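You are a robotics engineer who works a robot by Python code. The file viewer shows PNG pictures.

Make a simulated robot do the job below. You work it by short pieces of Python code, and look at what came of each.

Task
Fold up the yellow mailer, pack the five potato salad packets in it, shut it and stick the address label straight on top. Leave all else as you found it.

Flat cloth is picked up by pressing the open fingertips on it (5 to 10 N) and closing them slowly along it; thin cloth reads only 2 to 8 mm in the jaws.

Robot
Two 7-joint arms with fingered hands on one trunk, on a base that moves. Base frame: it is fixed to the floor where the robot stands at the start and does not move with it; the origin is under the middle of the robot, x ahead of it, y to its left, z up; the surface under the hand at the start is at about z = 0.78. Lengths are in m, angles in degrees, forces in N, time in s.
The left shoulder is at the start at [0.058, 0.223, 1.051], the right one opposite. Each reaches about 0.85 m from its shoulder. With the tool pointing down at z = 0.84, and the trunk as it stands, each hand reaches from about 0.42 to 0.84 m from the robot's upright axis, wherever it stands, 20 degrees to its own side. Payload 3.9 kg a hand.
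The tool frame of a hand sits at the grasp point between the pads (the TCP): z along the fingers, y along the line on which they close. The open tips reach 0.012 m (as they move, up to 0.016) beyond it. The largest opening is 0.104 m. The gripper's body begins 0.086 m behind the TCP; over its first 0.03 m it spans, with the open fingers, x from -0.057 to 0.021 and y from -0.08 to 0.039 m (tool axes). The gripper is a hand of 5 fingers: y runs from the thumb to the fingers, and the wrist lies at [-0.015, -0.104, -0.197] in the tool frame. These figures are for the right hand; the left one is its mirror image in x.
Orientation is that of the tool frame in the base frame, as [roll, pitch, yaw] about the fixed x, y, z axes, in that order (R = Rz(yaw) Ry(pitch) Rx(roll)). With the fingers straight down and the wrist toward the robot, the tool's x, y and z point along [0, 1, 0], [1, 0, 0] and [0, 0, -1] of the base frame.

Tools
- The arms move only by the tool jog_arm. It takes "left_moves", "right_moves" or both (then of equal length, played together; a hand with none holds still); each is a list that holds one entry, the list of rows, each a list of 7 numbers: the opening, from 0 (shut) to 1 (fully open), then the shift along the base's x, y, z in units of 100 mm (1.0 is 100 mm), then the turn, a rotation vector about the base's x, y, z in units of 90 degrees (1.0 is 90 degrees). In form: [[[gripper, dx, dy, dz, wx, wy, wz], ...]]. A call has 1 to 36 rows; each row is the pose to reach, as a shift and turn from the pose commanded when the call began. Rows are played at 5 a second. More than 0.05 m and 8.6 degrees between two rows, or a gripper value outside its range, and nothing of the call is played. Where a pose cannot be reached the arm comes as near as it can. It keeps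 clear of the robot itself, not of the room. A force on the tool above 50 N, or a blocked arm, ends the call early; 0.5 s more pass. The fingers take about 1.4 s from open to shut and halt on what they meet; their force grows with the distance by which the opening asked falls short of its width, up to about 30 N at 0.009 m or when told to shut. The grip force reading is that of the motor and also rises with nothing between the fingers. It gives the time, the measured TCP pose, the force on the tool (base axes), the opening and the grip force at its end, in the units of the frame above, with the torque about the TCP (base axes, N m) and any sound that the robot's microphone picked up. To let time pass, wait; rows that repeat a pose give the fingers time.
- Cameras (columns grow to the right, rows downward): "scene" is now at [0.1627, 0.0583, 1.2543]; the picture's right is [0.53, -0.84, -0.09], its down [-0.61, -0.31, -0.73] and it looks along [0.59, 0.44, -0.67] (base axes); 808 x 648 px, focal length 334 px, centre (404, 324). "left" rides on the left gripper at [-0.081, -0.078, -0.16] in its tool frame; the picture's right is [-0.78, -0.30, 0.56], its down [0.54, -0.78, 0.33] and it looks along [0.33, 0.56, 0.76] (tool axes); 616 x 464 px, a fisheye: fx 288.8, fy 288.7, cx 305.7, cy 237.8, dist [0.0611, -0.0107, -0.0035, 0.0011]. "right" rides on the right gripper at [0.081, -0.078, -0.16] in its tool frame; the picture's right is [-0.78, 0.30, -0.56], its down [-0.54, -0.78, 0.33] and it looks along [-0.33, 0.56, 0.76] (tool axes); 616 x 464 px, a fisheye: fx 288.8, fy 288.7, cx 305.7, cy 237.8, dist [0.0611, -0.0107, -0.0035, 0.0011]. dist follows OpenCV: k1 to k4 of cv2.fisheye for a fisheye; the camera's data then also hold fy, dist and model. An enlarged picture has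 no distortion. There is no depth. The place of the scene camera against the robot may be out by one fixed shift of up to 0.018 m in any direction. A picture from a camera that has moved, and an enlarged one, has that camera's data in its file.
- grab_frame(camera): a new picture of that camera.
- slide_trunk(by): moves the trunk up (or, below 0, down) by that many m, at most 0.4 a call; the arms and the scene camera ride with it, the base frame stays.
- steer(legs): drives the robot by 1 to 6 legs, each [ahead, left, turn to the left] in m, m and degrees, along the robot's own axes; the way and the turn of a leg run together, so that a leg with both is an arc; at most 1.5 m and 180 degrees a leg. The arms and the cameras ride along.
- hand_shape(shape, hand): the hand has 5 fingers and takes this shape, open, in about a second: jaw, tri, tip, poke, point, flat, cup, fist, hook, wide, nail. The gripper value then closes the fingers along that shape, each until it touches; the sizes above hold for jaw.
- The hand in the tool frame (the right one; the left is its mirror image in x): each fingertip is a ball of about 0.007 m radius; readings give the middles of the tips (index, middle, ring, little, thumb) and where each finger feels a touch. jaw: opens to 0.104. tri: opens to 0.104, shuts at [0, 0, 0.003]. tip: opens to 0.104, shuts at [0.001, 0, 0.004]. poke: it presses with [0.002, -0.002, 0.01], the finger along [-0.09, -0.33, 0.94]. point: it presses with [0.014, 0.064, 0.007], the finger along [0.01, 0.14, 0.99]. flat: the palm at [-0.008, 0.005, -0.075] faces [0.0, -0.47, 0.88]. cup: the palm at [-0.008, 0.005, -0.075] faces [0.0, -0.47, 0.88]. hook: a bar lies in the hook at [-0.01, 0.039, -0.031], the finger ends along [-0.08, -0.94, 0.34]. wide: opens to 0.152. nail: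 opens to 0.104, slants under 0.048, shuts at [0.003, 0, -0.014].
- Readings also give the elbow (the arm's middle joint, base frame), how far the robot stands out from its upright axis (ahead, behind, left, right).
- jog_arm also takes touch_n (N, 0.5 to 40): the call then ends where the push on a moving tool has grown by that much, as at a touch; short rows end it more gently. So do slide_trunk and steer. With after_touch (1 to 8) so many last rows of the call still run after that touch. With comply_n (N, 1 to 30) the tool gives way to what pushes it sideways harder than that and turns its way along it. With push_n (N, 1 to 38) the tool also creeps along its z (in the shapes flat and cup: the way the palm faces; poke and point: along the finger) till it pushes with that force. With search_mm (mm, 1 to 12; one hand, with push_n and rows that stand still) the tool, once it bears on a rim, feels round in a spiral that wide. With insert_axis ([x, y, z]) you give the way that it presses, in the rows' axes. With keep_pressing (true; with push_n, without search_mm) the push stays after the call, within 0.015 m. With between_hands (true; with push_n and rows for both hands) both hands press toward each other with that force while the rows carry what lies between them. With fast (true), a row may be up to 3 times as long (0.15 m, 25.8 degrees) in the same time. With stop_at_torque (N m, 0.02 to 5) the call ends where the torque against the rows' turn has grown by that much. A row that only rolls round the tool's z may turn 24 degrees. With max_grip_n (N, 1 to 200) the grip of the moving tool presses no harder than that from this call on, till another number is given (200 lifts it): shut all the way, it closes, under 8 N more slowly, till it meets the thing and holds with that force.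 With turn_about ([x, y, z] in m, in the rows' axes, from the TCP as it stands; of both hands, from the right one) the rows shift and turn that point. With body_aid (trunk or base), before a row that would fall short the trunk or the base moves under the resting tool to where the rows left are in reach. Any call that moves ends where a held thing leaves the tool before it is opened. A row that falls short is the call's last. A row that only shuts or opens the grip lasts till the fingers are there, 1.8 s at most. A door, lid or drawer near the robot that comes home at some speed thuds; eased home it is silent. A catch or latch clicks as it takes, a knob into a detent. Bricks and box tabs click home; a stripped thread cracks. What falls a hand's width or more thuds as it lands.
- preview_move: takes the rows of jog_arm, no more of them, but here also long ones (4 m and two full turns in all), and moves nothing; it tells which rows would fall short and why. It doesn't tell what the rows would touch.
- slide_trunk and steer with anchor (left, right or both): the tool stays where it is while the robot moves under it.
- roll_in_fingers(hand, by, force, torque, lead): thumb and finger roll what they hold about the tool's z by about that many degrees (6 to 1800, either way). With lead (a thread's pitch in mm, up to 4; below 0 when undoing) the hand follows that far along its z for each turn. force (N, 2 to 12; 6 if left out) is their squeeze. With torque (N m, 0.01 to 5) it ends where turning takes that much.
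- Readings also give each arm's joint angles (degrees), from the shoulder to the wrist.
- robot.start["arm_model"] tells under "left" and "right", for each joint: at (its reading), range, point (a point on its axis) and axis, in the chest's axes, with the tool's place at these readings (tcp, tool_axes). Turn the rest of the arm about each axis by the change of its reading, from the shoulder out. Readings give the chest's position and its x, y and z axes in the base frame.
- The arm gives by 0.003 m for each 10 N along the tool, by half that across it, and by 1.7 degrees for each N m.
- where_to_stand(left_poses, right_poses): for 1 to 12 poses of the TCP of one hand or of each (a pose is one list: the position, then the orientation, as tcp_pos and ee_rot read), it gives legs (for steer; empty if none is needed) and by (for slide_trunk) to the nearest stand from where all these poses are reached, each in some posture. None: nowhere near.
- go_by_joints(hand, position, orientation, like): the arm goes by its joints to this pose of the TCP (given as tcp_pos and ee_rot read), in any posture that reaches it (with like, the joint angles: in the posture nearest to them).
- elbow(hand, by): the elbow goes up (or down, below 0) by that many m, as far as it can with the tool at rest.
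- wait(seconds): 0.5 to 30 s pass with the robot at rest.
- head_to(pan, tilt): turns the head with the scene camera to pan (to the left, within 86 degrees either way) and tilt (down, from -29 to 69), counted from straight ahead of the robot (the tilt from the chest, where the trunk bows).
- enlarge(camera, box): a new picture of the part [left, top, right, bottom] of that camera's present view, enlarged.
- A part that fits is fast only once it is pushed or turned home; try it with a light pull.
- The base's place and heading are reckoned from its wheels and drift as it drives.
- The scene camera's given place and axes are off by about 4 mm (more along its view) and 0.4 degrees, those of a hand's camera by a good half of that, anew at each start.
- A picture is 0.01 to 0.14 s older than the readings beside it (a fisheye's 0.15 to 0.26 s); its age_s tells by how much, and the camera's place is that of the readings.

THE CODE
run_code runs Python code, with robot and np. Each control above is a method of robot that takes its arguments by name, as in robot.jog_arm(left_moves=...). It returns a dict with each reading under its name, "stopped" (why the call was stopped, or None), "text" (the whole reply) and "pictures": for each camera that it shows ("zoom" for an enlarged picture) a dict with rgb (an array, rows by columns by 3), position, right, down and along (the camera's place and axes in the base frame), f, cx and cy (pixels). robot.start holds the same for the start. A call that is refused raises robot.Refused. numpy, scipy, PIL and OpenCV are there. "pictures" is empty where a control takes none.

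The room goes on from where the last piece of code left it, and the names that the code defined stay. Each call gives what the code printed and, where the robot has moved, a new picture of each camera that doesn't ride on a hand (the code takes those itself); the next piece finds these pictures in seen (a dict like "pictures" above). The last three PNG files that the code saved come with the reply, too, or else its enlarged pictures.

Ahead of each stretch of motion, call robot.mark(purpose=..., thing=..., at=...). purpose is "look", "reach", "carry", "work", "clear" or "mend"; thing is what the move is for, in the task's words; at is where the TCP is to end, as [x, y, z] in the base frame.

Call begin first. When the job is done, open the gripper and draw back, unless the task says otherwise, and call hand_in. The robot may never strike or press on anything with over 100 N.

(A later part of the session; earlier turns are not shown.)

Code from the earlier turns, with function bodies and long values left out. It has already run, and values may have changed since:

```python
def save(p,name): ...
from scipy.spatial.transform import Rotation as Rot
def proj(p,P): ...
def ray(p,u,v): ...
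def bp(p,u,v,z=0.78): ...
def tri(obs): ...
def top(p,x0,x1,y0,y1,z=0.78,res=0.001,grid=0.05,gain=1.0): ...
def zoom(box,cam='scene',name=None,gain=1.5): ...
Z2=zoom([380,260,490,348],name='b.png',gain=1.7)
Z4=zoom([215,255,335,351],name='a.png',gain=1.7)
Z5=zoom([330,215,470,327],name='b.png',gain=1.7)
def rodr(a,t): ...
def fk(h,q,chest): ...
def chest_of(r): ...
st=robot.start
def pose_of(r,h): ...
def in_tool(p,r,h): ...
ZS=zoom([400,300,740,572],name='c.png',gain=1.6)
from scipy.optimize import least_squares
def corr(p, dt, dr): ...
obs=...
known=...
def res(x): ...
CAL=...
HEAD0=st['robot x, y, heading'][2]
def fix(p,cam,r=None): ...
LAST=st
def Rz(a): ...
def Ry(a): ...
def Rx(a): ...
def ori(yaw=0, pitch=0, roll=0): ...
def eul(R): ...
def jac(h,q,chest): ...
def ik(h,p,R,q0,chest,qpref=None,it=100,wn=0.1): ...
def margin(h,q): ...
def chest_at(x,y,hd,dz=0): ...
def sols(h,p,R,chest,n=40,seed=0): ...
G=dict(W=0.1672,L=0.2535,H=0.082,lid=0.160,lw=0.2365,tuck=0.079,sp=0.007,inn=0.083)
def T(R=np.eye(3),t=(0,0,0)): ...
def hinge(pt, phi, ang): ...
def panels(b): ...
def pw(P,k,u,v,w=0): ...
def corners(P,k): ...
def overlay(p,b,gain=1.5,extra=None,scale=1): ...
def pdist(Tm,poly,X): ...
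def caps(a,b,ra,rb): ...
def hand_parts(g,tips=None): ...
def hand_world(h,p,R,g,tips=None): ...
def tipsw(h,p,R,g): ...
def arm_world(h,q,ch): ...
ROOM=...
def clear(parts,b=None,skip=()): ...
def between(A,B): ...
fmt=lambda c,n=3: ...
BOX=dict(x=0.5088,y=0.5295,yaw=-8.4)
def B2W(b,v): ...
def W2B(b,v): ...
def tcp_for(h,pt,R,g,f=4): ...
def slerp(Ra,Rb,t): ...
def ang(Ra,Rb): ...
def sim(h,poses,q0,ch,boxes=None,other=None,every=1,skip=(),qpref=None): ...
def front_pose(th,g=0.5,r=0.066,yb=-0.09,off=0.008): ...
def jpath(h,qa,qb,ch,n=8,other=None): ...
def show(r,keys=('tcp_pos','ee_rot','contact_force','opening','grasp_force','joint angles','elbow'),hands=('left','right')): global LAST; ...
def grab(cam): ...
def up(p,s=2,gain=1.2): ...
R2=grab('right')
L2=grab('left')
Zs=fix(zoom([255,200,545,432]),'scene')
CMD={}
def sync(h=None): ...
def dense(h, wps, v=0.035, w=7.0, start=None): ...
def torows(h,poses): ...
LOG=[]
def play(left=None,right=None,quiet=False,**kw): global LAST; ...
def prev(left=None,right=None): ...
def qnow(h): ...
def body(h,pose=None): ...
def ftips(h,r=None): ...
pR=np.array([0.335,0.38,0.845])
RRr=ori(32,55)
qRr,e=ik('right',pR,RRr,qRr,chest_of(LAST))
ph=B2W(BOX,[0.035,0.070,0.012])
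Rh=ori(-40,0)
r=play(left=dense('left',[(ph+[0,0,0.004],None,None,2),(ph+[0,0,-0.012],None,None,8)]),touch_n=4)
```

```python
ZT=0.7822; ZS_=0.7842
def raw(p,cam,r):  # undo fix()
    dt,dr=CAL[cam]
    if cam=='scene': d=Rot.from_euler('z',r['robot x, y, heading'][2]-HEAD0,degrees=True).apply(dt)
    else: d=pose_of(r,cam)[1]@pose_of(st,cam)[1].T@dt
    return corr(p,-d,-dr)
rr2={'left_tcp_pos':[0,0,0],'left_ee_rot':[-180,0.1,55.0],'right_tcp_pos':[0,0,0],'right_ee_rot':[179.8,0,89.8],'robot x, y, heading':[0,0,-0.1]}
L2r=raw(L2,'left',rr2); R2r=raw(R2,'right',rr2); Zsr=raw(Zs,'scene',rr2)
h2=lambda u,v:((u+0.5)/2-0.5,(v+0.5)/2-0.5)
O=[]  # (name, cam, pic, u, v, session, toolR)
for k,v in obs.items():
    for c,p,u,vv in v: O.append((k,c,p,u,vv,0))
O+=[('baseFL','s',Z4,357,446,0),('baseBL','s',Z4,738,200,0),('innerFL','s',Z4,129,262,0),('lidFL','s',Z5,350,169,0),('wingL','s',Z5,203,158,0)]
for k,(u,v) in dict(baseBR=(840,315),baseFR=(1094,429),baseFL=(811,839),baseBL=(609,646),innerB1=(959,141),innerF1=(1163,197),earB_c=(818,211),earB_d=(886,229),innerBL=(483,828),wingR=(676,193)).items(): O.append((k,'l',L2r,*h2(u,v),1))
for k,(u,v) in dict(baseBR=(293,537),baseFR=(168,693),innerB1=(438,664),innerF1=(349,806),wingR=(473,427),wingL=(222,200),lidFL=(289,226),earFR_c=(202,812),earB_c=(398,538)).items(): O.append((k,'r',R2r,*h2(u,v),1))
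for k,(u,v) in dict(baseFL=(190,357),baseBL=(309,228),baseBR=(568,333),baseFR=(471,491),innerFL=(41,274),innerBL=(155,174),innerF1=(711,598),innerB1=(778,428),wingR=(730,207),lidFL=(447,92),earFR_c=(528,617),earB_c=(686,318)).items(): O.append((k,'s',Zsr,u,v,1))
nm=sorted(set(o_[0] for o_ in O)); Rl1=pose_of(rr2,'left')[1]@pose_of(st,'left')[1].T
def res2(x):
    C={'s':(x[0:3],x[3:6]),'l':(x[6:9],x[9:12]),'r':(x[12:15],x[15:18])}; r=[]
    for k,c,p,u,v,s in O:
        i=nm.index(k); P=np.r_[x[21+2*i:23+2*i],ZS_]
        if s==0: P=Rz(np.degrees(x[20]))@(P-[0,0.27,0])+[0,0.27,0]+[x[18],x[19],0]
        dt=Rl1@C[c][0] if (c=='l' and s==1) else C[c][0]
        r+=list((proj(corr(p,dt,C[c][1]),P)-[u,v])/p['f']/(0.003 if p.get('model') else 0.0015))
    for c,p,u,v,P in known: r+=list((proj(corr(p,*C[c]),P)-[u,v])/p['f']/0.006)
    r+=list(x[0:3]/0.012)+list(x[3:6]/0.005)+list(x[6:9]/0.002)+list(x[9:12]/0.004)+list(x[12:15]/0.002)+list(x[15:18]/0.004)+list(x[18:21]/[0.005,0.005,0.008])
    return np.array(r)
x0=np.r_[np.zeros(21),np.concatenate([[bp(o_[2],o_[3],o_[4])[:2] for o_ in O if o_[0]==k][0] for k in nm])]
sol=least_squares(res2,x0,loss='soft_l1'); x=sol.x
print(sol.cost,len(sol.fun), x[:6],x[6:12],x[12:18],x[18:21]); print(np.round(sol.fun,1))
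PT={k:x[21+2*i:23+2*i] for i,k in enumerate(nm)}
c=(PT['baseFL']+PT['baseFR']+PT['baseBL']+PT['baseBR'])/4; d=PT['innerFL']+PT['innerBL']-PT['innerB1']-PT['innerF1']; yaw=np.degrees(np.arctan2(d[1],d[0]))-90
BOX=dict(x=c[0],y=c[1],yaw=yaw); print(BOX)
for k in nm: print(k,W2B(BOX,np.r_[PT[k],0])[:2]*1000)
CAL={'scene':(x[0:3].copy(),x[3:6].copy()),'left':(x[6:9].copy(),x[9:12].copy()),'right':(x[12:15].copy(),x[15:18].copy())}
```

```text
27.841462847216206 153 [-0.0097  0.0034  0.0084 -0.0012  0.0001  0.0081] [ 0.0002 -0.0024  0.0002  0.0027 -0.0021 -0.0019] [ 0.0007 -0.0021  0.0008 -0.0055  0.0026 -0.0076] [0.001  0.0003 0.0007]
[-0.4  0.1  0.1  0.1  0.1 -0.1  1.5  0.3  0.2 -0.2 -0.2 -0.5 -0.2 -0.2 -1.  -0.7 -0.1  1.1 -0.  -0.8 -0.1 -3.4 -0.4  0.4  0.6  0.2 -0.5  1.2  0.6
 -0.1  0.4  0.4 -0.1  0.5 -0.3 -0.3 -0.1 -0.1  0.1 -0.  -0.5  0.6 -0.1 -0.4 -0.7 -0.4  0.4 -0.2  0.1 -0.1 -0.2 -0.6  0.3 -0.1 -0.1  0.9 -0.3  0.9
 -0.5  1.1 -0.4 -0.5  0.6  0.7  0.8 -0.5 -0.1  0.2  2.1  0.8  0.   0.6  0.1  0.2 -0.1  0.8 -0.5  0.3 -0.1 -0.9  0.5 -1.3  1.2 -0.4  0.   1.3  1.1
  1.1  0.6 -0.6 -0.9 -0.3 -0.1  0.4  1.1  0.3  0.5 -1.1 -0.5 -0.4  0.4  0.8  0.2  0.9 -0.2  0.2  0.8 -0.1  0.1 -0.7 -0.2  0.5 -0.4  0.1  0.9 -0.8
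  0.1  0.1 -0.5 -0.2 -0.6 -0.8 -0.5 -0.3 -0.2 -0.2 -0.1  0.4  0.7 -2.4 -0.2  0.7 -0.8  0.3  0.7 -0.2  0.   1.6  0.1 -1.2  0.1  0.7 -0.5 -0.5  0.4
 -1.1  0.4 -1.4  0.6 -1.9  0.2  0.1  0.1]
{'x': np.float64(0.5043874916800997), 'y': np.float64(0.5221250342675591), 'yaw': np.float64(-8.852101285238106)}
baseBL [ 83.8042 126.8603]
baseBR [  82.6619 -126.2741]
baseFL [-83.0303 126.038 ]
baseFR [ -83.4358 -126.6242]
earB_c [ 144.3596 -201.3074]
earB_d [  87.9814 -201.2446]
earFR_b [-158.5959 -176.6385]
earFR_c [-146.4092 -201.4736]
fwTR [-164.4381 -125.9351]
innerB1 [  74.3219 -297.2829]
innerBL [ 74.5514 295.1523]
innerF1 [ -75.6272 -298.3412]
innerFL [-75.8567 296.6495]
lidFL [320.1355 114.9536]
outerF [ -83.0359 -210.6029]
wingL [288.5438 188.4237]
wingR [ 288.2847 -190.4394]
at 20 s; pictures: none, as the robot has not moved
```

```python
G.update(W=0.1665,L=0.2525,H=0.081,lid=0.156,lw=0.234,tuck=0.078,sp=0.007,inn=0.082)
Zs=corr(Zsr,*CAL['scene'])
e1=bp(Zs,0,405,ZT); e2=bp(Zs,100,432,ZT); e3=bp(Zs,565,565,ZT); e4=bp(Zs,807,631,ZT); print(e1,e2,e3,e4)
sl=(e4[0]-e1[0])/(e4[1]-e1[1]); ROOM['edge']=(e1[0]-sl*e1[1],sl); print(ROOM['edge'])
ROOM['card']=[bp(corr(Z2,*CAL['scene']),494,531,ZT+0.004),bp(corr(ZS,*CAL['scene']),715,321,ZT+0.004),np.array([0.743,0.273,1.045])]; print(ROOM['card'])
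def front_pose(th,g=0.5,r=0.064,yb=-0.085,off=0.008):
    t=np.radians(th); pt=B2W(BOX,[-G['W']/2-r*np.cos(t)-off*np.sin(t),yb,r*np.sin(t)-off*np.cos(t)])
    R=slerp(ori(30,60),ori(25,0),np.clip(th/120,0,1))
    return tcp_for('right',pt,R,g),R,g
p0,R0_,g0=front_pose(0); pin=p0+[0,0,-0.016]; pout=pin+Rz(10)@[-0.045,0,0]
appr=dense('right',[(pout+[-0.005,-0.02,0.012],R0_,0.7,3),(pout+[0.008,0,0],R0_,0.5,2),(pin,R0_,0.5,3)])
sim('right',appr,qnow('right'),chest_of(LAST),BOX,body('left'))
arc=[front_pose(t) for t in np.arange(0,116,5)]
sim('right',arc,qnow('right'),chest_of(LAST),[dict(BOX,F=t) for t in np.arange(0,116,5)],body('left'),every=4)
prev(right=appr+arc)
```

```text
[0.3488 0.7746 0.7822] [0.3546 0.6876 0.7822] [0.3731 0.3334 0.7822] [0.3833 0.1784 0.7822]
(np.float64(0.3936841174066762), np.float64(-0.05796236520041845))
[array([0.587 , 0.2814, 0.7862]), array([ 0.5588, -0.1323,  0.7862]), array([0.743, 0.273, 1.045])]
0 [0.327 0.401 0.83 ] e0 [ 10  15 -72 108 -78 -42  85] m36 | thumb/FR:10 thumb/F:34 thumb/table:62 mid/FR:82 | other idx/cam:175
1 [0.318 0.421 0.816] e0 [  9  11 -74 102 -86 -43  91] m34 | thumb/FR:19 thumb/F:23 mid/F:64 mid/FR:65 | other idx/cam:176
2 [0.309 0.44  0.802] e0 [  8   8 -76  96 -93 -46  98] m31 | thumb/F:30 thumb/FR:31 mid/F:46 idx/F:47 | other idx/fore:178
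3 [0.316 0.45  0.796] e0 [  9   6 -76  92 -94 -46  99] m29 | thumb/F:25 thumb/FR:28 mid/F:36 idx/F:36 | other idx/fore:174
4 [0.322 0.46  0.79 ] e0 [ 10   4 -76  89 -94 -46 101] m27 | thumb/F:22 mid/F:25 idx/F:26 thumb/FR:28 | other idx/fore:171
5 [0.334 0.463 0.79 ] e0 [ 12   3 -75  88 -94 -46 102] m26 | thumb/F:13 thumb/FR:22 mid/F:25 idx/F:26 | other idx/fore:170
6 [0.347 0.466 0.79 ] e0 [ 13   3 -75  86 -93 -45 102] m26 | thumb/F:6 thumb/FR:17 mid/F:25 idx/F:26 | other idx/cam:168
7 [0.359 0.468 0.79 ] e0 [ 14   2 -74  85 -93 -44 103] m25 | thumb/F:1 thumb/FR:12 thumb/table:14 mid/F:25 | other idx/cam:162
0 [0.359 0.468 0.806] e0 [ 13   2 -73  88 -90 -43  99] m25 | thumb/F:-11 thumb/FR:13 thumb/table:14 mid/F:41 | other idx/cam:150
4 [0.364 0.47  0.825] e0 [ 11  -1 -67  96 -65 -41  70] m22 | thumb/F:-9 thumb/FR:16 thumb/table:18 idx/F:42 | other cam/upper:124
8 [0.377 0.471 0.842] e0 [ 15  -4 -65 101 -43 -51  51] m19 | thumb/F:-7 thumb/FR:19 thumb/table:31 idx/F:41 | other cam/upper:97
12 [0.396 0.47  0.854] e0 [ 21  -8 -61 101 -27 -62  41] m15 | thumb/F:-4 thumb/FR:23 idx/F:38 thumb/table:45 | other cam/upper:87
16 [0.418 0.468 0.859] e0 [ 27 -13 -56  96 -16 -72  34] m10 | thumb/F:-0 thumb/FR:27 idx/F:34 mid/F:43 | other idx/cam:86
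20 [0.442 0.465 0.856] e0 [ 34 -17 -51  88  -8 -78  29] m6 | thumb/F:0 thumb/FR:29 idx/F:30 mid/F:40 | other idx/cam:82
23 [0.459 0.462 0.849] e0 [ 39 -20 -47  79  -3 -82  27] m3 | thumb/F:-0 idx/F:28 thumb/FR:32 mid/F:38 | other palm/cam:84
every row is in reach
at 20 s; pictures: scene
```

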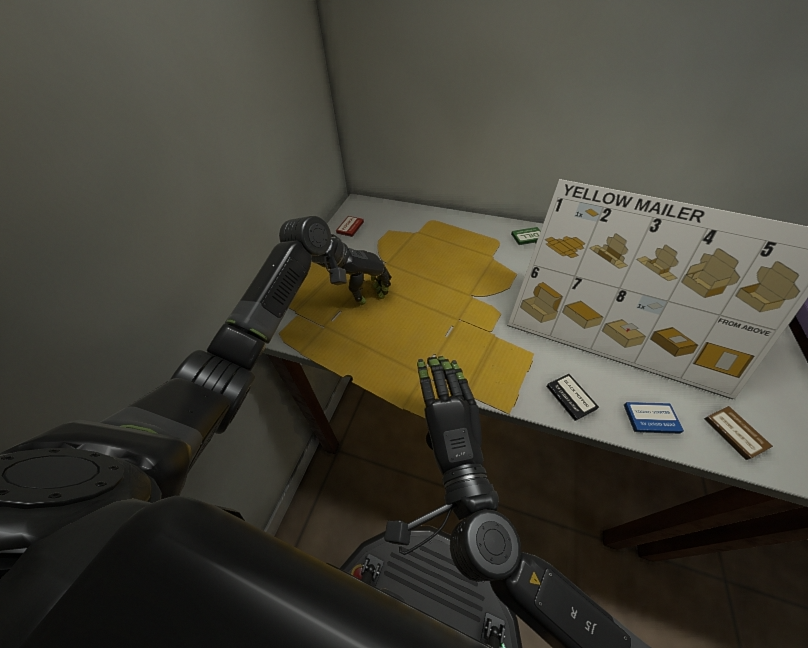

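```python
def press(h,n=12,rows=4):
    return play(**{h:[CMD[h]]*rows},push_n=n,keep_pressing=True)
r=press('left',13)
robot.mark(purpose='work',thing="mailer's front wall (fold up)",at=arc[-1][0].tolist())
r=play(right=appr+arc[:11]+[arc[10]]*1)
print(r['left_contact_force'],r['right_moment'],r['right_fingertips'])
def look(box=None,b=None,name='a.png',gain=1.5,extra=None):
    b=b or BOX
    if box is None:
        S=fix(robot.grab_frame(camera='scene')['pictures']['scene'],'scene'); P=panels(b)
        uv=proj(S,np.vstack([corners(P,k) for k in P])); lo=uv.min(0)-12; hi=uv.max(0)+12
        box=[max(0,lo[0]),max(0,lo[1]),min(808,hi[0]),min(648,hi[1])]
    Z=fix(zoom(box),'scene'); save(overlay(Z,b,gain,extra),name); return Z
Z=look(b=dict(BOX,F=55)); Rr=grab('right'); save(overlay(Rr,dict(BOX,F=55),1.2,scale=2),'b.png')
```

```text
[left off target by 0.6 mm 0.4 deg -> resync]
t 20.9 stopped: None
  left tcp_pos [0.5547, 0.5942, 0.7963] ee_rot [179.8, -0.1, 50.2] contact [-1.4, -0.8, 12.2] opening 0.0323 grasp_f 0.0 joint a [36.2, 31.3, -10.3, 73.5, 56.1, -75.0, -39.9] elbow [0.1846, 0.6606, 0.9357]
  > left_mean force: [-0.98, 0.21, 8.81]
  > left_touch: [[-0.0094, 0.023, 0.0112], -, -, -, [-0.0037, -0.0273, 0.0117]]
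  > right_mean force: [0.35, -0.14, -0.05]
  > left joints allow a turn about the tool's z of: [60.0, -170.0]
t 25.4 stopped: None
  right tcp_pos [0.3841, 0.4685, 0.8493] ee_rot [144.8, -0.5, 117.9] contact [-2.5, -1.8, -3.9] opening 0.0513 grasp_f 0.0 joint a [24.1, -2.5, -69.4, 102.5, -33.2, -60.7, 52.5] elbow [0.1383, 0.0834, 0.8575]
  > left_touch: [[-0.0099, 0.0262, 0.0119], -, -, -, [-0.0033, -0.0348, 0.0122]]
  > right_touch: [-, -, -, -, [-0.0019, -0.0304, -0.006]]
  > right joints allow a turn about the tool's z of: [10.0, -90.0]
[2.8, -0.2, 12.7] [0.07, -0.05, -0.02] [[0.0061, 0.0336, 0.004], [-0.0113, 0.0339, 0.0037], [-0.0262, 0.0341, -0.0004], [-0.0435, 0.0347, -0.0111], [0.0002, -0.0342, 0.0031]]
at 25 s; pictures: scene, a.png, b.png
```

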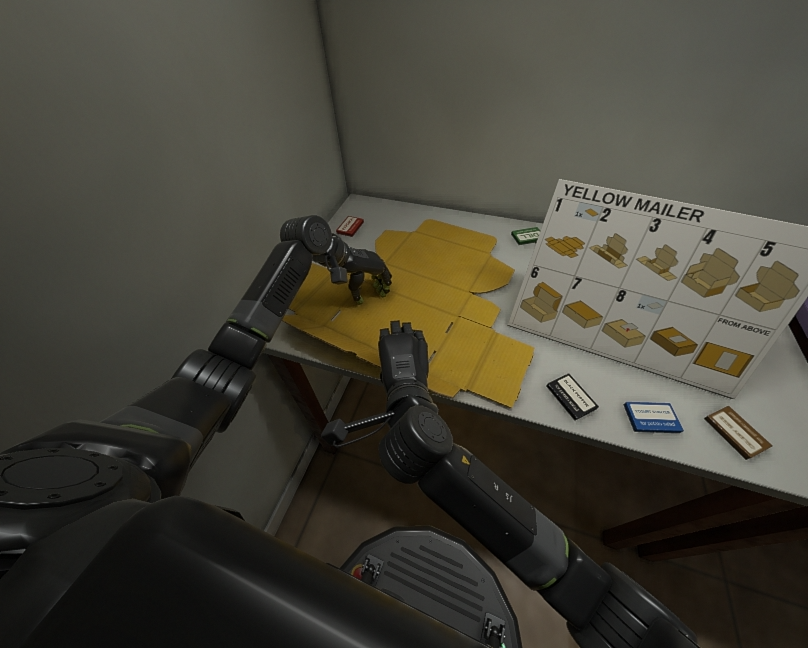

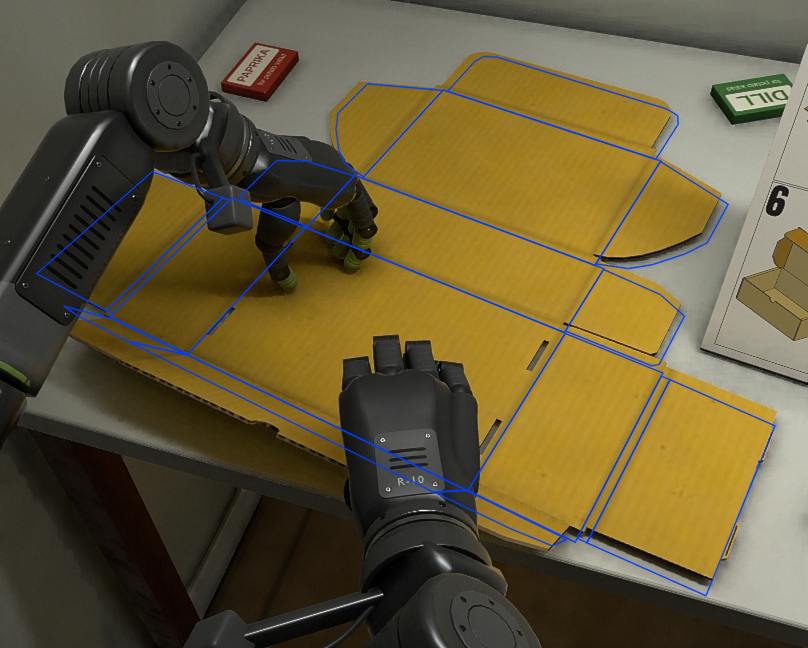

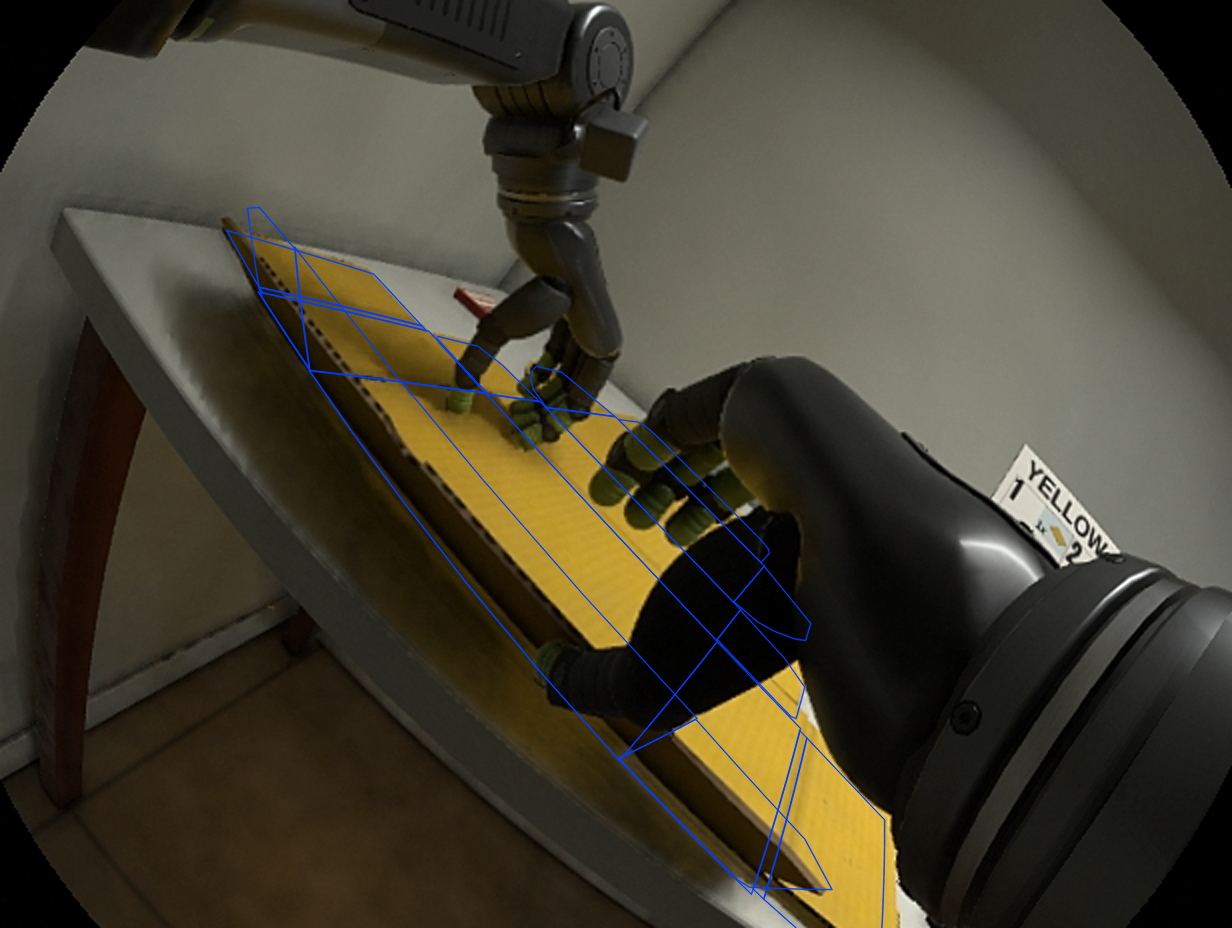

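```python
print(LAST['left_tcp_pos'],LAST['left_fingertips'],LAST['left_moment'])
save(up(Z,1,1.6),'a.png'); Ll=grab('left'); save(up(Ll),'b.png'); save(up(Rr,2,1.5),'c.png')
```

```text
[0.5565, 0.5938, 0.7965] [[-0.0061, 0.0242, 0.0037], [0.0114, 0.0222, 0.0037], [0.0271, 0.0228, -0.0011], [0.0429, 0.0257, -0.0118], [0.0015, -0.0312, 0.0028]] [0.04, 0.15, 0.0]
at 25 s; pictures: a.png, b.png, c.png
```

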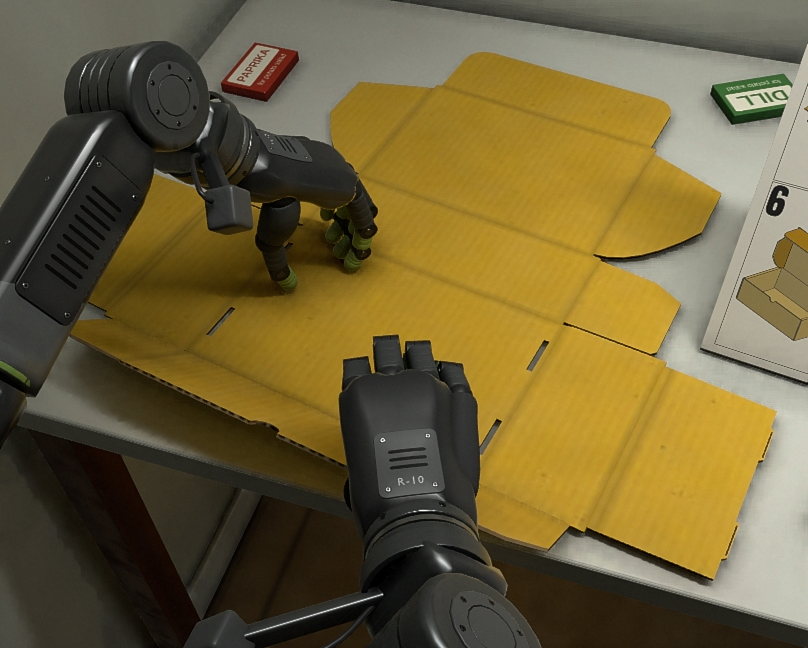

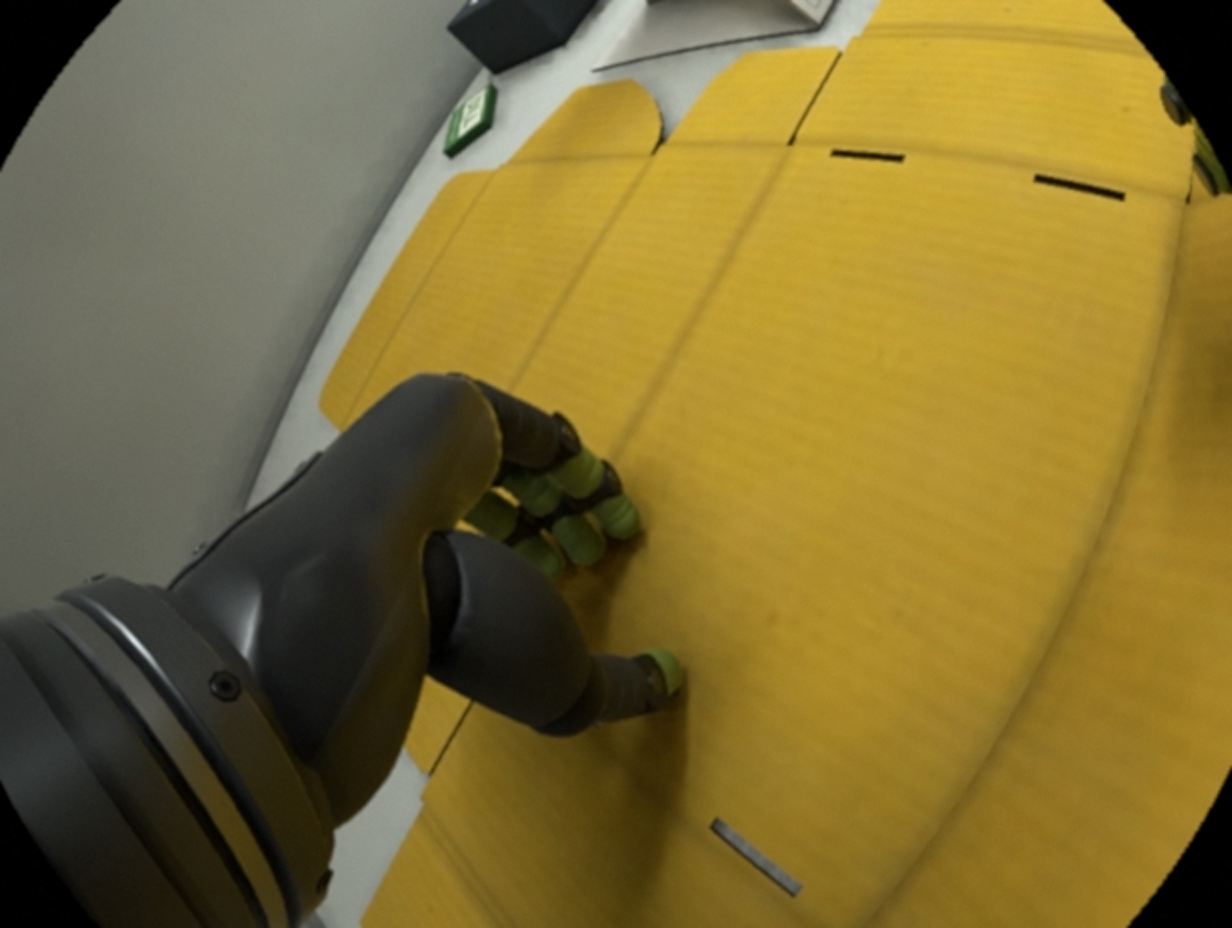

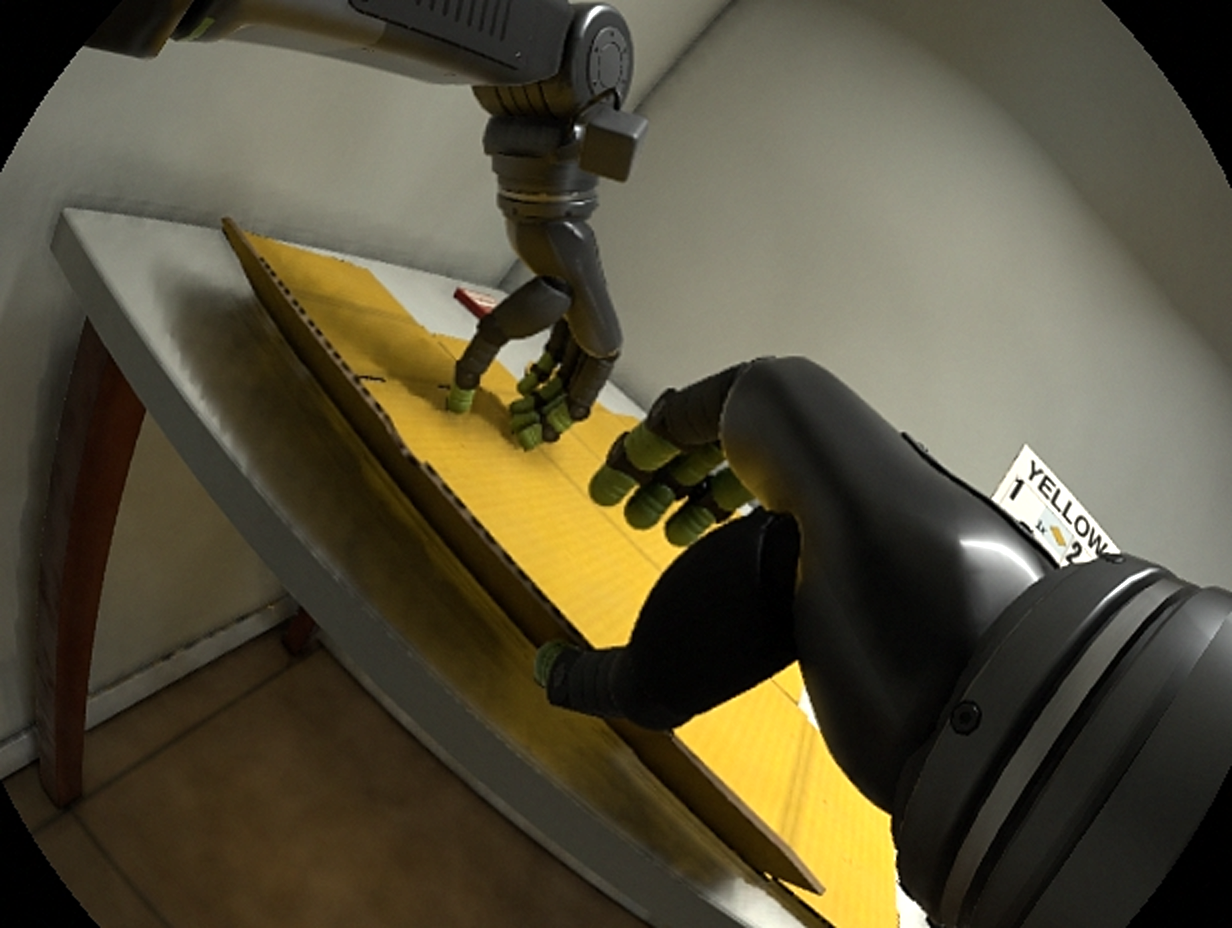

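```python
def KP():
    W,L,H=G['W'],G['L'],G['H']; K={}
    K.update(bFL=('base',-W/2,L/2),bFR=('base',-W/2,-L/2),bBL=('base',W/2,L/2),bBR=('base',W/2,-L/2))
    Lw=L-0.002
    K.update(FtL=('F',H,-Lw/2),FtR=('F',H,Lw/2),BtL=('B',H,Lw/2),BtR=('B',H,-Lw/2),notch=('F',H-0.010,0),notchL=('F',H,-0.010),notchR=('F',H,0.010))
    for nm_,sx in (('F',-1),('B',1)):
        for sd,sy in (('L',1),('R',-1)):
            s=sy*sx
            for t,(u,v) in dict(e=(0.073,0.002),d=(0.076,0.005),c=(0.076,0.062),b=(0.051,0.075),a=(0,0.079)).items(): K[nm_+sd+t]=(nm_+sd,u,-s*v)
    lw=G['lw']/2
    K.update(lidFL=('lid',G['lid'],lw),lidFR=('lid',G['lid'],-lw),lidHL=('lid',0,lw),lidHR=('lid',0,-lw))
    tw=lw-0.005; tk=G['tuck']
    K.update(tuckL=('tuck',tk-0.005,tw-0.005),tuckR=('tuck',tk-0.005,-tw+0.005))
    for sd,s in (('L',1),('R',-1)):
        K['w'+sd]=('w'+sd,0.0725,-s*0.124); K['w'+sd+'2']=('w'+sd,0.0725,-s*0.070)
        K['o'+sd+'F']=('o'+sd,H+0.003,s*(W/2)); K['o'+sd+'B']=('o'+sd,H+0.003,-s*(W/2))
        K['i'+sd+'F']=('i'+sd,G['inn'],s*0.075); K['i'+sd+'B']=('i'+sd,G['inn'],-s*0.075)
        K['j'+sd+'F']=('i'+sd,0,s*0.079); K['j'+sd+'B']=('i'+sd,0,-s*0.079)
    return K
def kp(b,k,P=None):
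    P=P or panels(b); a=KP()[k]; return pw(P,*a)
def fit(b,free,ob,prior=None,verbose=True):
    b=dict(b); b.setdefault('z',ZT+0.001); sc=lambda k:0.001 if k in 'xyz' else 1.0
    def f(x):
        bb=dict(b,**{k:v*sc(k) for k,v in zip(free,x)}); P=panels(bb); r=[]
        for p,s,d in ob:
            for k,(u,v) in d.items():
                X=kp(bb,k,P); uv=(np.array([u,v])+0.5)/s-0.5; dd=ray(p,*uv); e=X-p['position']; e=e-(e@dd)*dd
                r+=list(e*1000)
        for k,v in zip(free,x): r.append((v-b.get(k,0)/sc(k))/((prior or {}).get(k,100)))
        return np.array(r)
    s_=least_squares(f,[b.get(k,0)/sc(k) for k in free],loss='soft_l1',f_scale=2)
    out=dict(b,**{k:round(float(v*sc(k)),4) for k,v in zip(free,s_.x)})
    if verbose:
        e=np.linalg.norm(s_.fun[:-len(free)].reshape(-1,3),axis=1); ks=[k for p,s,d in ob for k in d]
        sd=np.sqrt(np.diag(np.linalg.inv(s_.jac.T@s_.jac)))*1.2
        print('fit',{k:'%.*f±%.1f'%(4 if k in 'xyz' else 1,out[k],d_) for k,d_ in zip(free,sd)}); print('  res mm',' '.join('%s:%.1f'%(k,v) for k,v in zip(ks,e)))
    return out
b1=fit(dict(BOX,F=40),['x','y','z','yaw','pitch','roll','F','B','oR'],[(Z,1,dict(bBR=(566,323),bFL=(189,349),iRF=(715,579),iRB=(776,412),oRF=(585,531),FRc=(549,549),notchR=(279,432),lidFL=(441,86),lidHR=(596,255),wR=(721,197),wL=(358,83),BRc=(680,305))),
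 (Ll,2,dict(bBR=(792,144),bFR=(1189,202),lidHR=(654,153))),(Rr,2,dict(FRc=(822,890),FLc=(227,219)))])
save(overlay(Z,b1),'a.png')
r=robot.wait(seconds=1.0); show(r)
```

```text
fit {'x': '0.5091±0.6', 'y': '0.5223±0.4', 'z': '0.7865±0.8', 'yaw': '-7.8±0.1', 'pitch': '0.6±0.5', 'roll': '-0.5±0.2', 'F': '42.3±1.2', 'B': '0.3±0.8', 'oR': '-0.5±0.6'}
  res mm bBR:0.3 bFL:1.2 iRF:1.1 iRB:0.4 oRF:0.8 FRc:0.4 notchR:0.8 lidFL:3.0 lidHR:1.9 wR:1.5 wL:3.9 BRc:1.8 bBR:0.6 bFR:0.7 lidHR:1.7 FRc:1.5 FLc:1.8
t 26.4 stopped: None
  left tcp_pos [0.5559, 0.5963, 0.7949] ee_rot [179.9, -0.2, 50.2] contact [-1.1, 1.1, 12.4] opening 0.0309 grasp_f 0.0 joint a [36.4, 31.4, -10.3, 73.7, 56.0, -75.2, -39.7] elbow [0.1863, 0.6632, 0.9336]
  right tcp_pos [0.3845, 0.4681, 0.8494] ee_rot [144.7, -0.4, 117.9] contact [-1.4, -0.1, -3.1] opening 0.0509 grasp_f 0.0 joint a [24.1, -2.4, -69.4, 102.5, -33.3, -60.7, 52.7] elbow [0.1378, 0.0806, 0.86]
  > left_mean force: [0.19, 0.37, 13.45]
  > left_touch: [[-0.0091, 0.0218, 0.0127], -, -, -, [-0.0036, -0.029, 0.0108]]
  > right_mean force: [-1.65, -1.26, -3.15]
  > right_touch: [-, -, -, -, [-0.0027, -0.0288, -0.0028]]
at 26 s; pictures: scene, a.png
```

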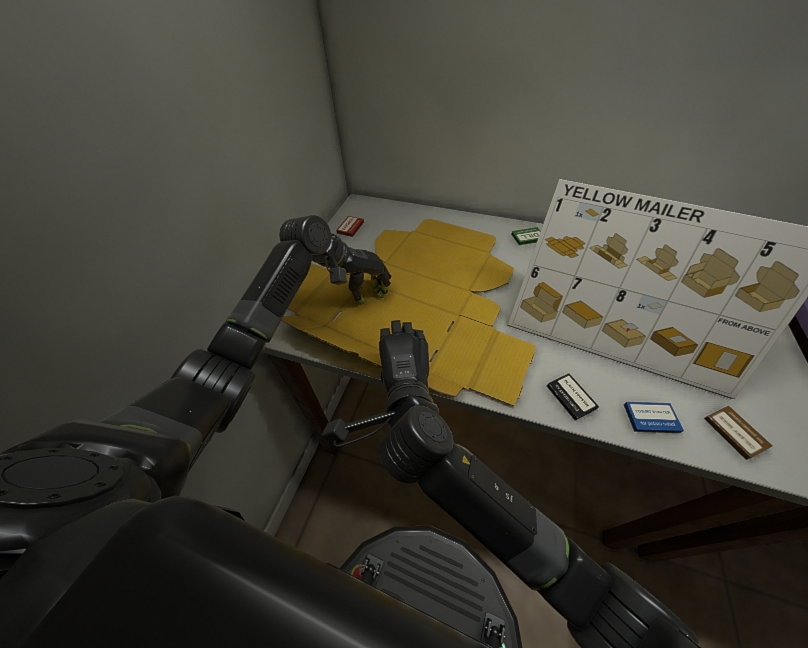

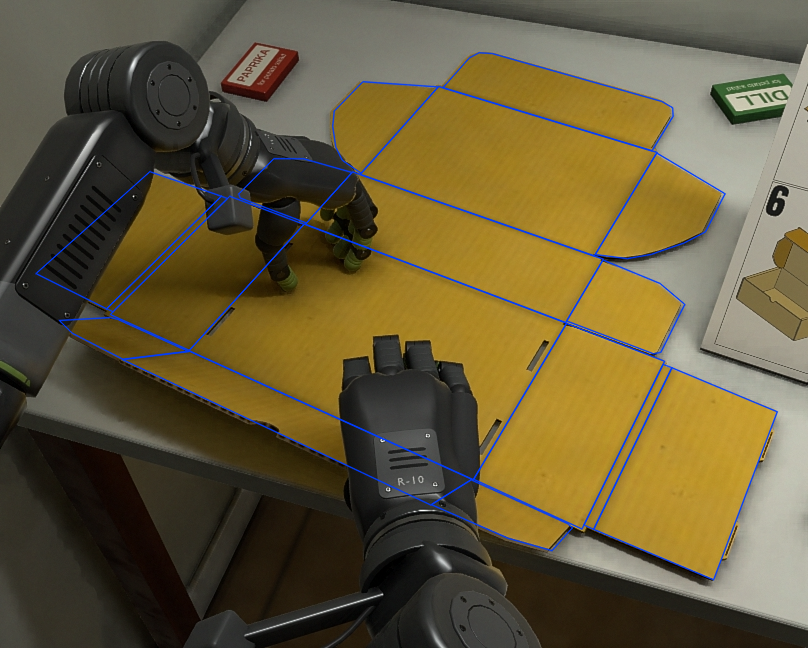

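```python
BOX=dict(x=0.509,y=0.523,yaw=-7.8)
def front_pose2(th,g=0.5,r=0.064,off=0.003):
    s=np.clip((th-50)/35,0,1); yb=-0.085+0.05*s
    t=np.radians(th); pt=B2W(BOX,[-G['W']/2-r*np.cos(t)-off*np.sin(t),yb,r*np.sin(t)-off*np.cos(t)])
    R=slerp(arc[10][1],ori(35,8),np.clip((th-50)/65,0,1))
    return tcp_for('right',pt,R,g),R,g
ths=np.arange(55,121,5); arc2=[front_pose2(t) for t in ths]
print(W2B(BOX,ftips('right')[4]), W2B(BOX,ftips('left')))
sim('right',arc2,qnow('right'),chest_of(LAST),[dict(BOX,F=t) for t in ths],body('left'),every=2)
prev(right=arc2)
```

```text
[-0.1354 -0.0874  0.0448] [[0.0512 0.0638 0.0081]
 [0.0614 0.0769 0.0081]
 [0.0702 0.0899 0.0129]
 [0.081  0.1017 0.0237]
 [0.0161 0.0919 0.0083]]
0 [0.401 0.475 0.854] e0 [ 27  -4 -67 100 -27 -61  50] m19 | thumb/F:-9 thumb/FR:28 idx/F:44 thumb/table:45 | other idx/cam:88
2 [0.413 0.489 0.858] e0 [ 31  -8 -66  96 -20 -64  46] m15 | thumb/F:-8 idx/F:41 thumb/FR:43 mid/F:50 | other idx/cam:71
4 [0.426 0.503 0.861] e0 [ 35 -11 -64  91 -14 -65  43] m12 | thumb/F:-6 idx/F:38 mid/F:47 thumb/table:55 | other idx/cam:55
6 [0.44  0.517 0.861] e0 [ 39 -15 -62  84  -8 -66  40] m8 | thumb/F:-5 idx/F:34 mid/F:45 ring/F:56 | other idx/cam:39
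8 [0.451 0.517 0.859] e0 [ 42 -16 -60  80  -2 -67  36] m7 | thumb/F:-5 idx/F:31 mid/F:42 ring/F:53 | other idx/cam:37
10 [0.462 0.516 0.855] e0 [ 45 -17 -58  75   3 -68  33] m6 | thumb/F:-5 idx/F:28 mid/F:39 ring/F:51 | other palm/cam:36
12 [0.473 0.515 0.85 ] e0 [ 48 -19 -56  69   8 -68  29] m4 | thumb/F:-5 idx/F:25 mid/F:36 ring/F:49 | other palm/cam:41
13 [0.478 0.515 0.847] e0 [ 48 -19 -56  68   8 -67  29] m4 | thumb/F:-5 idx/F:24 mid/F:36 ring/F:48 | other palm/cam:44
every row is in reach
at 27 s; pictures: scene
```

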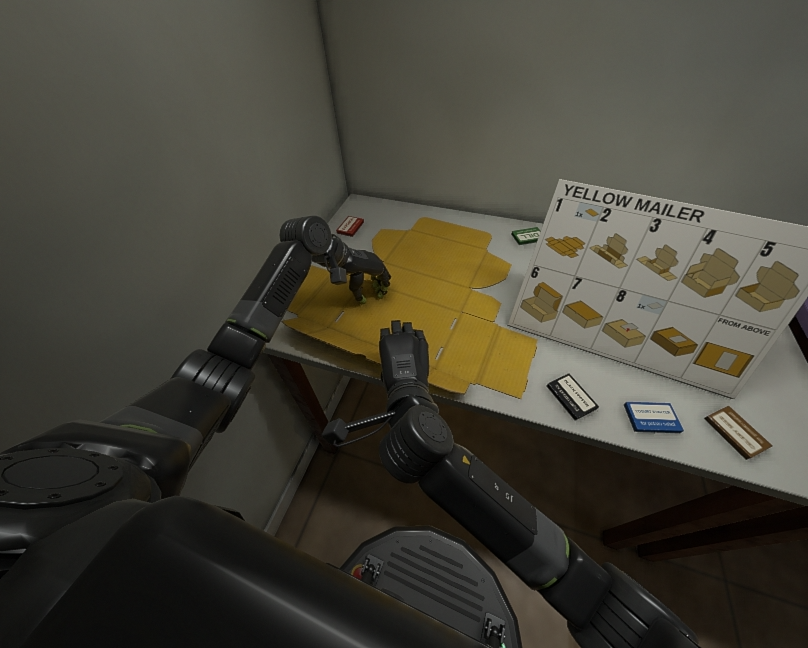

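```python
robot.mark(purpose='work',thing="mailer's base (hold it down)",at=CMD['left'][0].tolist())
sync('left'); r=press('left',24,rows=3)
Z=fix(zoom([262,205,552,437]),'scene'); save(up(Z,1,1.6),'a.png'); print(r['left_fingertips'], r['right_contact_force'])
```

```text
[left off target by 0.8 mm 0.2 deg -> resync]
t 27.8 stopped: None
  left tcp_pos [0.5552, 0.5959, 0.7949] ee_rot [-180.0, -0.3, 50.3] contact [-2.9, 1.9, 23.7] opening 0.0302 grasp_f 0.0 joint a [36.7, 31.2, -10.5, 73.0, 55.9, -75.0, -39.9] elbow [0.1874, 0.6645, 0.9376]
  > left_mean force: [-4.03, 1.96, 20.45]
  > left_touch: [[-0.0104, 0.0244, 0.0118], -, -, -, [-0.0049, -0.0266, 0.0113]]
  > right_mean force: [-0.97, -0.62, -2.29]
  > right_touch: [-, -, -, -, [-0.0018, -0.028, 0.0032]]
  > left joints allow a turn about the tool's z of: [50.0, -100.0]
[[-0.0058, 0.0236, 0.0046], [0.0112, 0.0218, 0.0042], [0.0271, 0.0228, -0.0011], [0.0429, 0.0257, -0.0118], [-0.0002, -0.0221, 0.0034]] [-1.8, -0.6, -1.0]
at 28 s; pictures: scene, a.png
```

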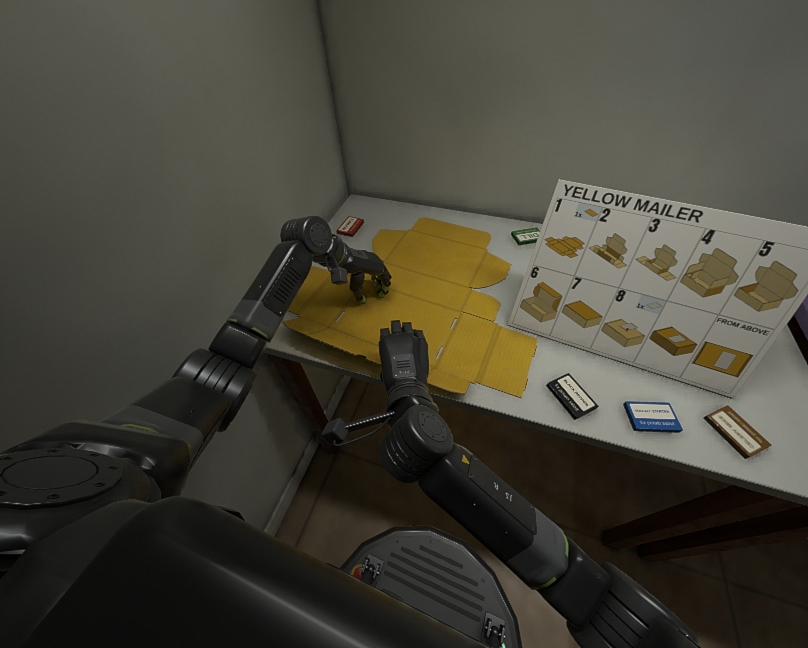

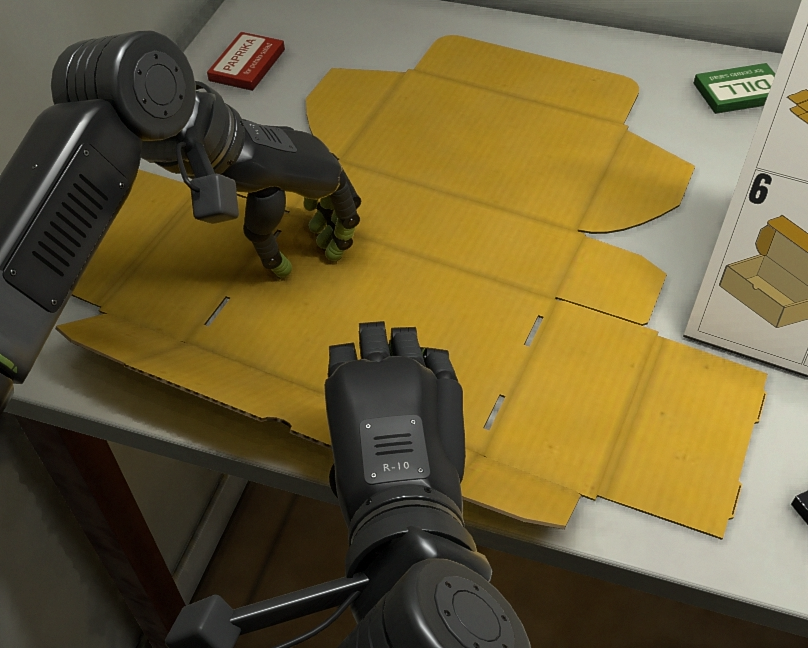

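```python
BOX=fit(dict(BOX,F=40),['x','y','yaw','F'],[(Z,1,dict(bBR=(556,298),iRF=(724,538),iRB=(767,372),oRF=(594,498),FRc=(565,526),FLc=(57,327),notchR=(291,428),lidHR=(579,231),wR=(695,166),BRc=(666,274)))])
tb=W2B(BOX,ftips('right')[4]); print(tb)
Rs=CMD['right'][1]
def front_pose2(th,g=0.5,off=0.004):
    s=np.clip((th-40)/35,0,1); yb=tb[1]+(-0.035-tb[1])*s; r=0.066-0.008*np.clip((th-40)/10,0,1)+0.004*np.clip((th-80)/20,0,1)
    t=np.radians(th); pt=B2W(BOX,[-G['W']/2-r*np.cos(t)-off*np.sin(t),yb,r*np.sin(t)-off*np.cos(t)])
    R=slerp(Rs,ori(38,8),np.clip((th-40)/75,0,1))
    return tcp_for('right',pt,R,g),R,g
ths=np.arange(45,121,5); arc2=[front_pose2(t) for t in ths]
d=min(between(hand_world('right',*a),body('left'))[0] for a in arc2[6::3]); print('gap to left',d, arc2[0][0]-CMD['right'][0])
if d>0.02:
    robot.mark(purpose='work',thing="mailer's front wall (fold up)",at=arc2[-1][0].tolist())
    r=play(right=arc2+[arc2[-1]]*2)
    Z=fix(zoom([262,205,552,437]),'scene'); save(up(Z,1,1.6),'a.png'); Rr=grab('right'); save(up(Rr,2,1.4),'b.png'); Ll=grab('left'); save(up(Ll),'c.png')
```

```text
fit {'x': '0.5175±0.8', 'y': '0.5162±0.4', 'yaw': '-3.8±0.1', 'F': '38.1±0.9'}
  res mm bBR:0.9 iRF:1.6 iRB:0.9 oRF:0.3 FRc:0.8 FLc:1.2 notchR:1.0 lidHR:1.5 wR:1.3 BRc:0.7
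[-0.1529 -0.0693  0.0441]
gap to left 0.048857322915008765 [ 0.0217  0.003  -0.0037]
t 31.9 stopped: None
  right tcp_pos [0.4815, 0.5051, 0.8483] ee_rot [171.7, -0.1, 127.8] contact [-3.8, -0.3, 0.4] opening 0.0506 grasp_f 0.1 joint a [69.6, -9.1, -84.5, 70.2, 32.7, -57.4, 49.7] elbow [0.3058, 0.1201, 1.0333]
  > left_mean force: [-1.54, -2.65, 25.36]
  > left_touch: [[-0.0089, 0.0228, 0.0123], -, -, -, [-0.0026, -0.0262, 0.0119]]
  > right_mean force: [-4.27, -0.14, 0.28]
  > right_touch: [-, -, -, -, [-0.0041, -0.0285, 0.0071]]
  > right joints allow a turn about the tool's z of: [40.0, -70.0]
at 32 s; pictures: scene, a.png, b.png, c.png
```

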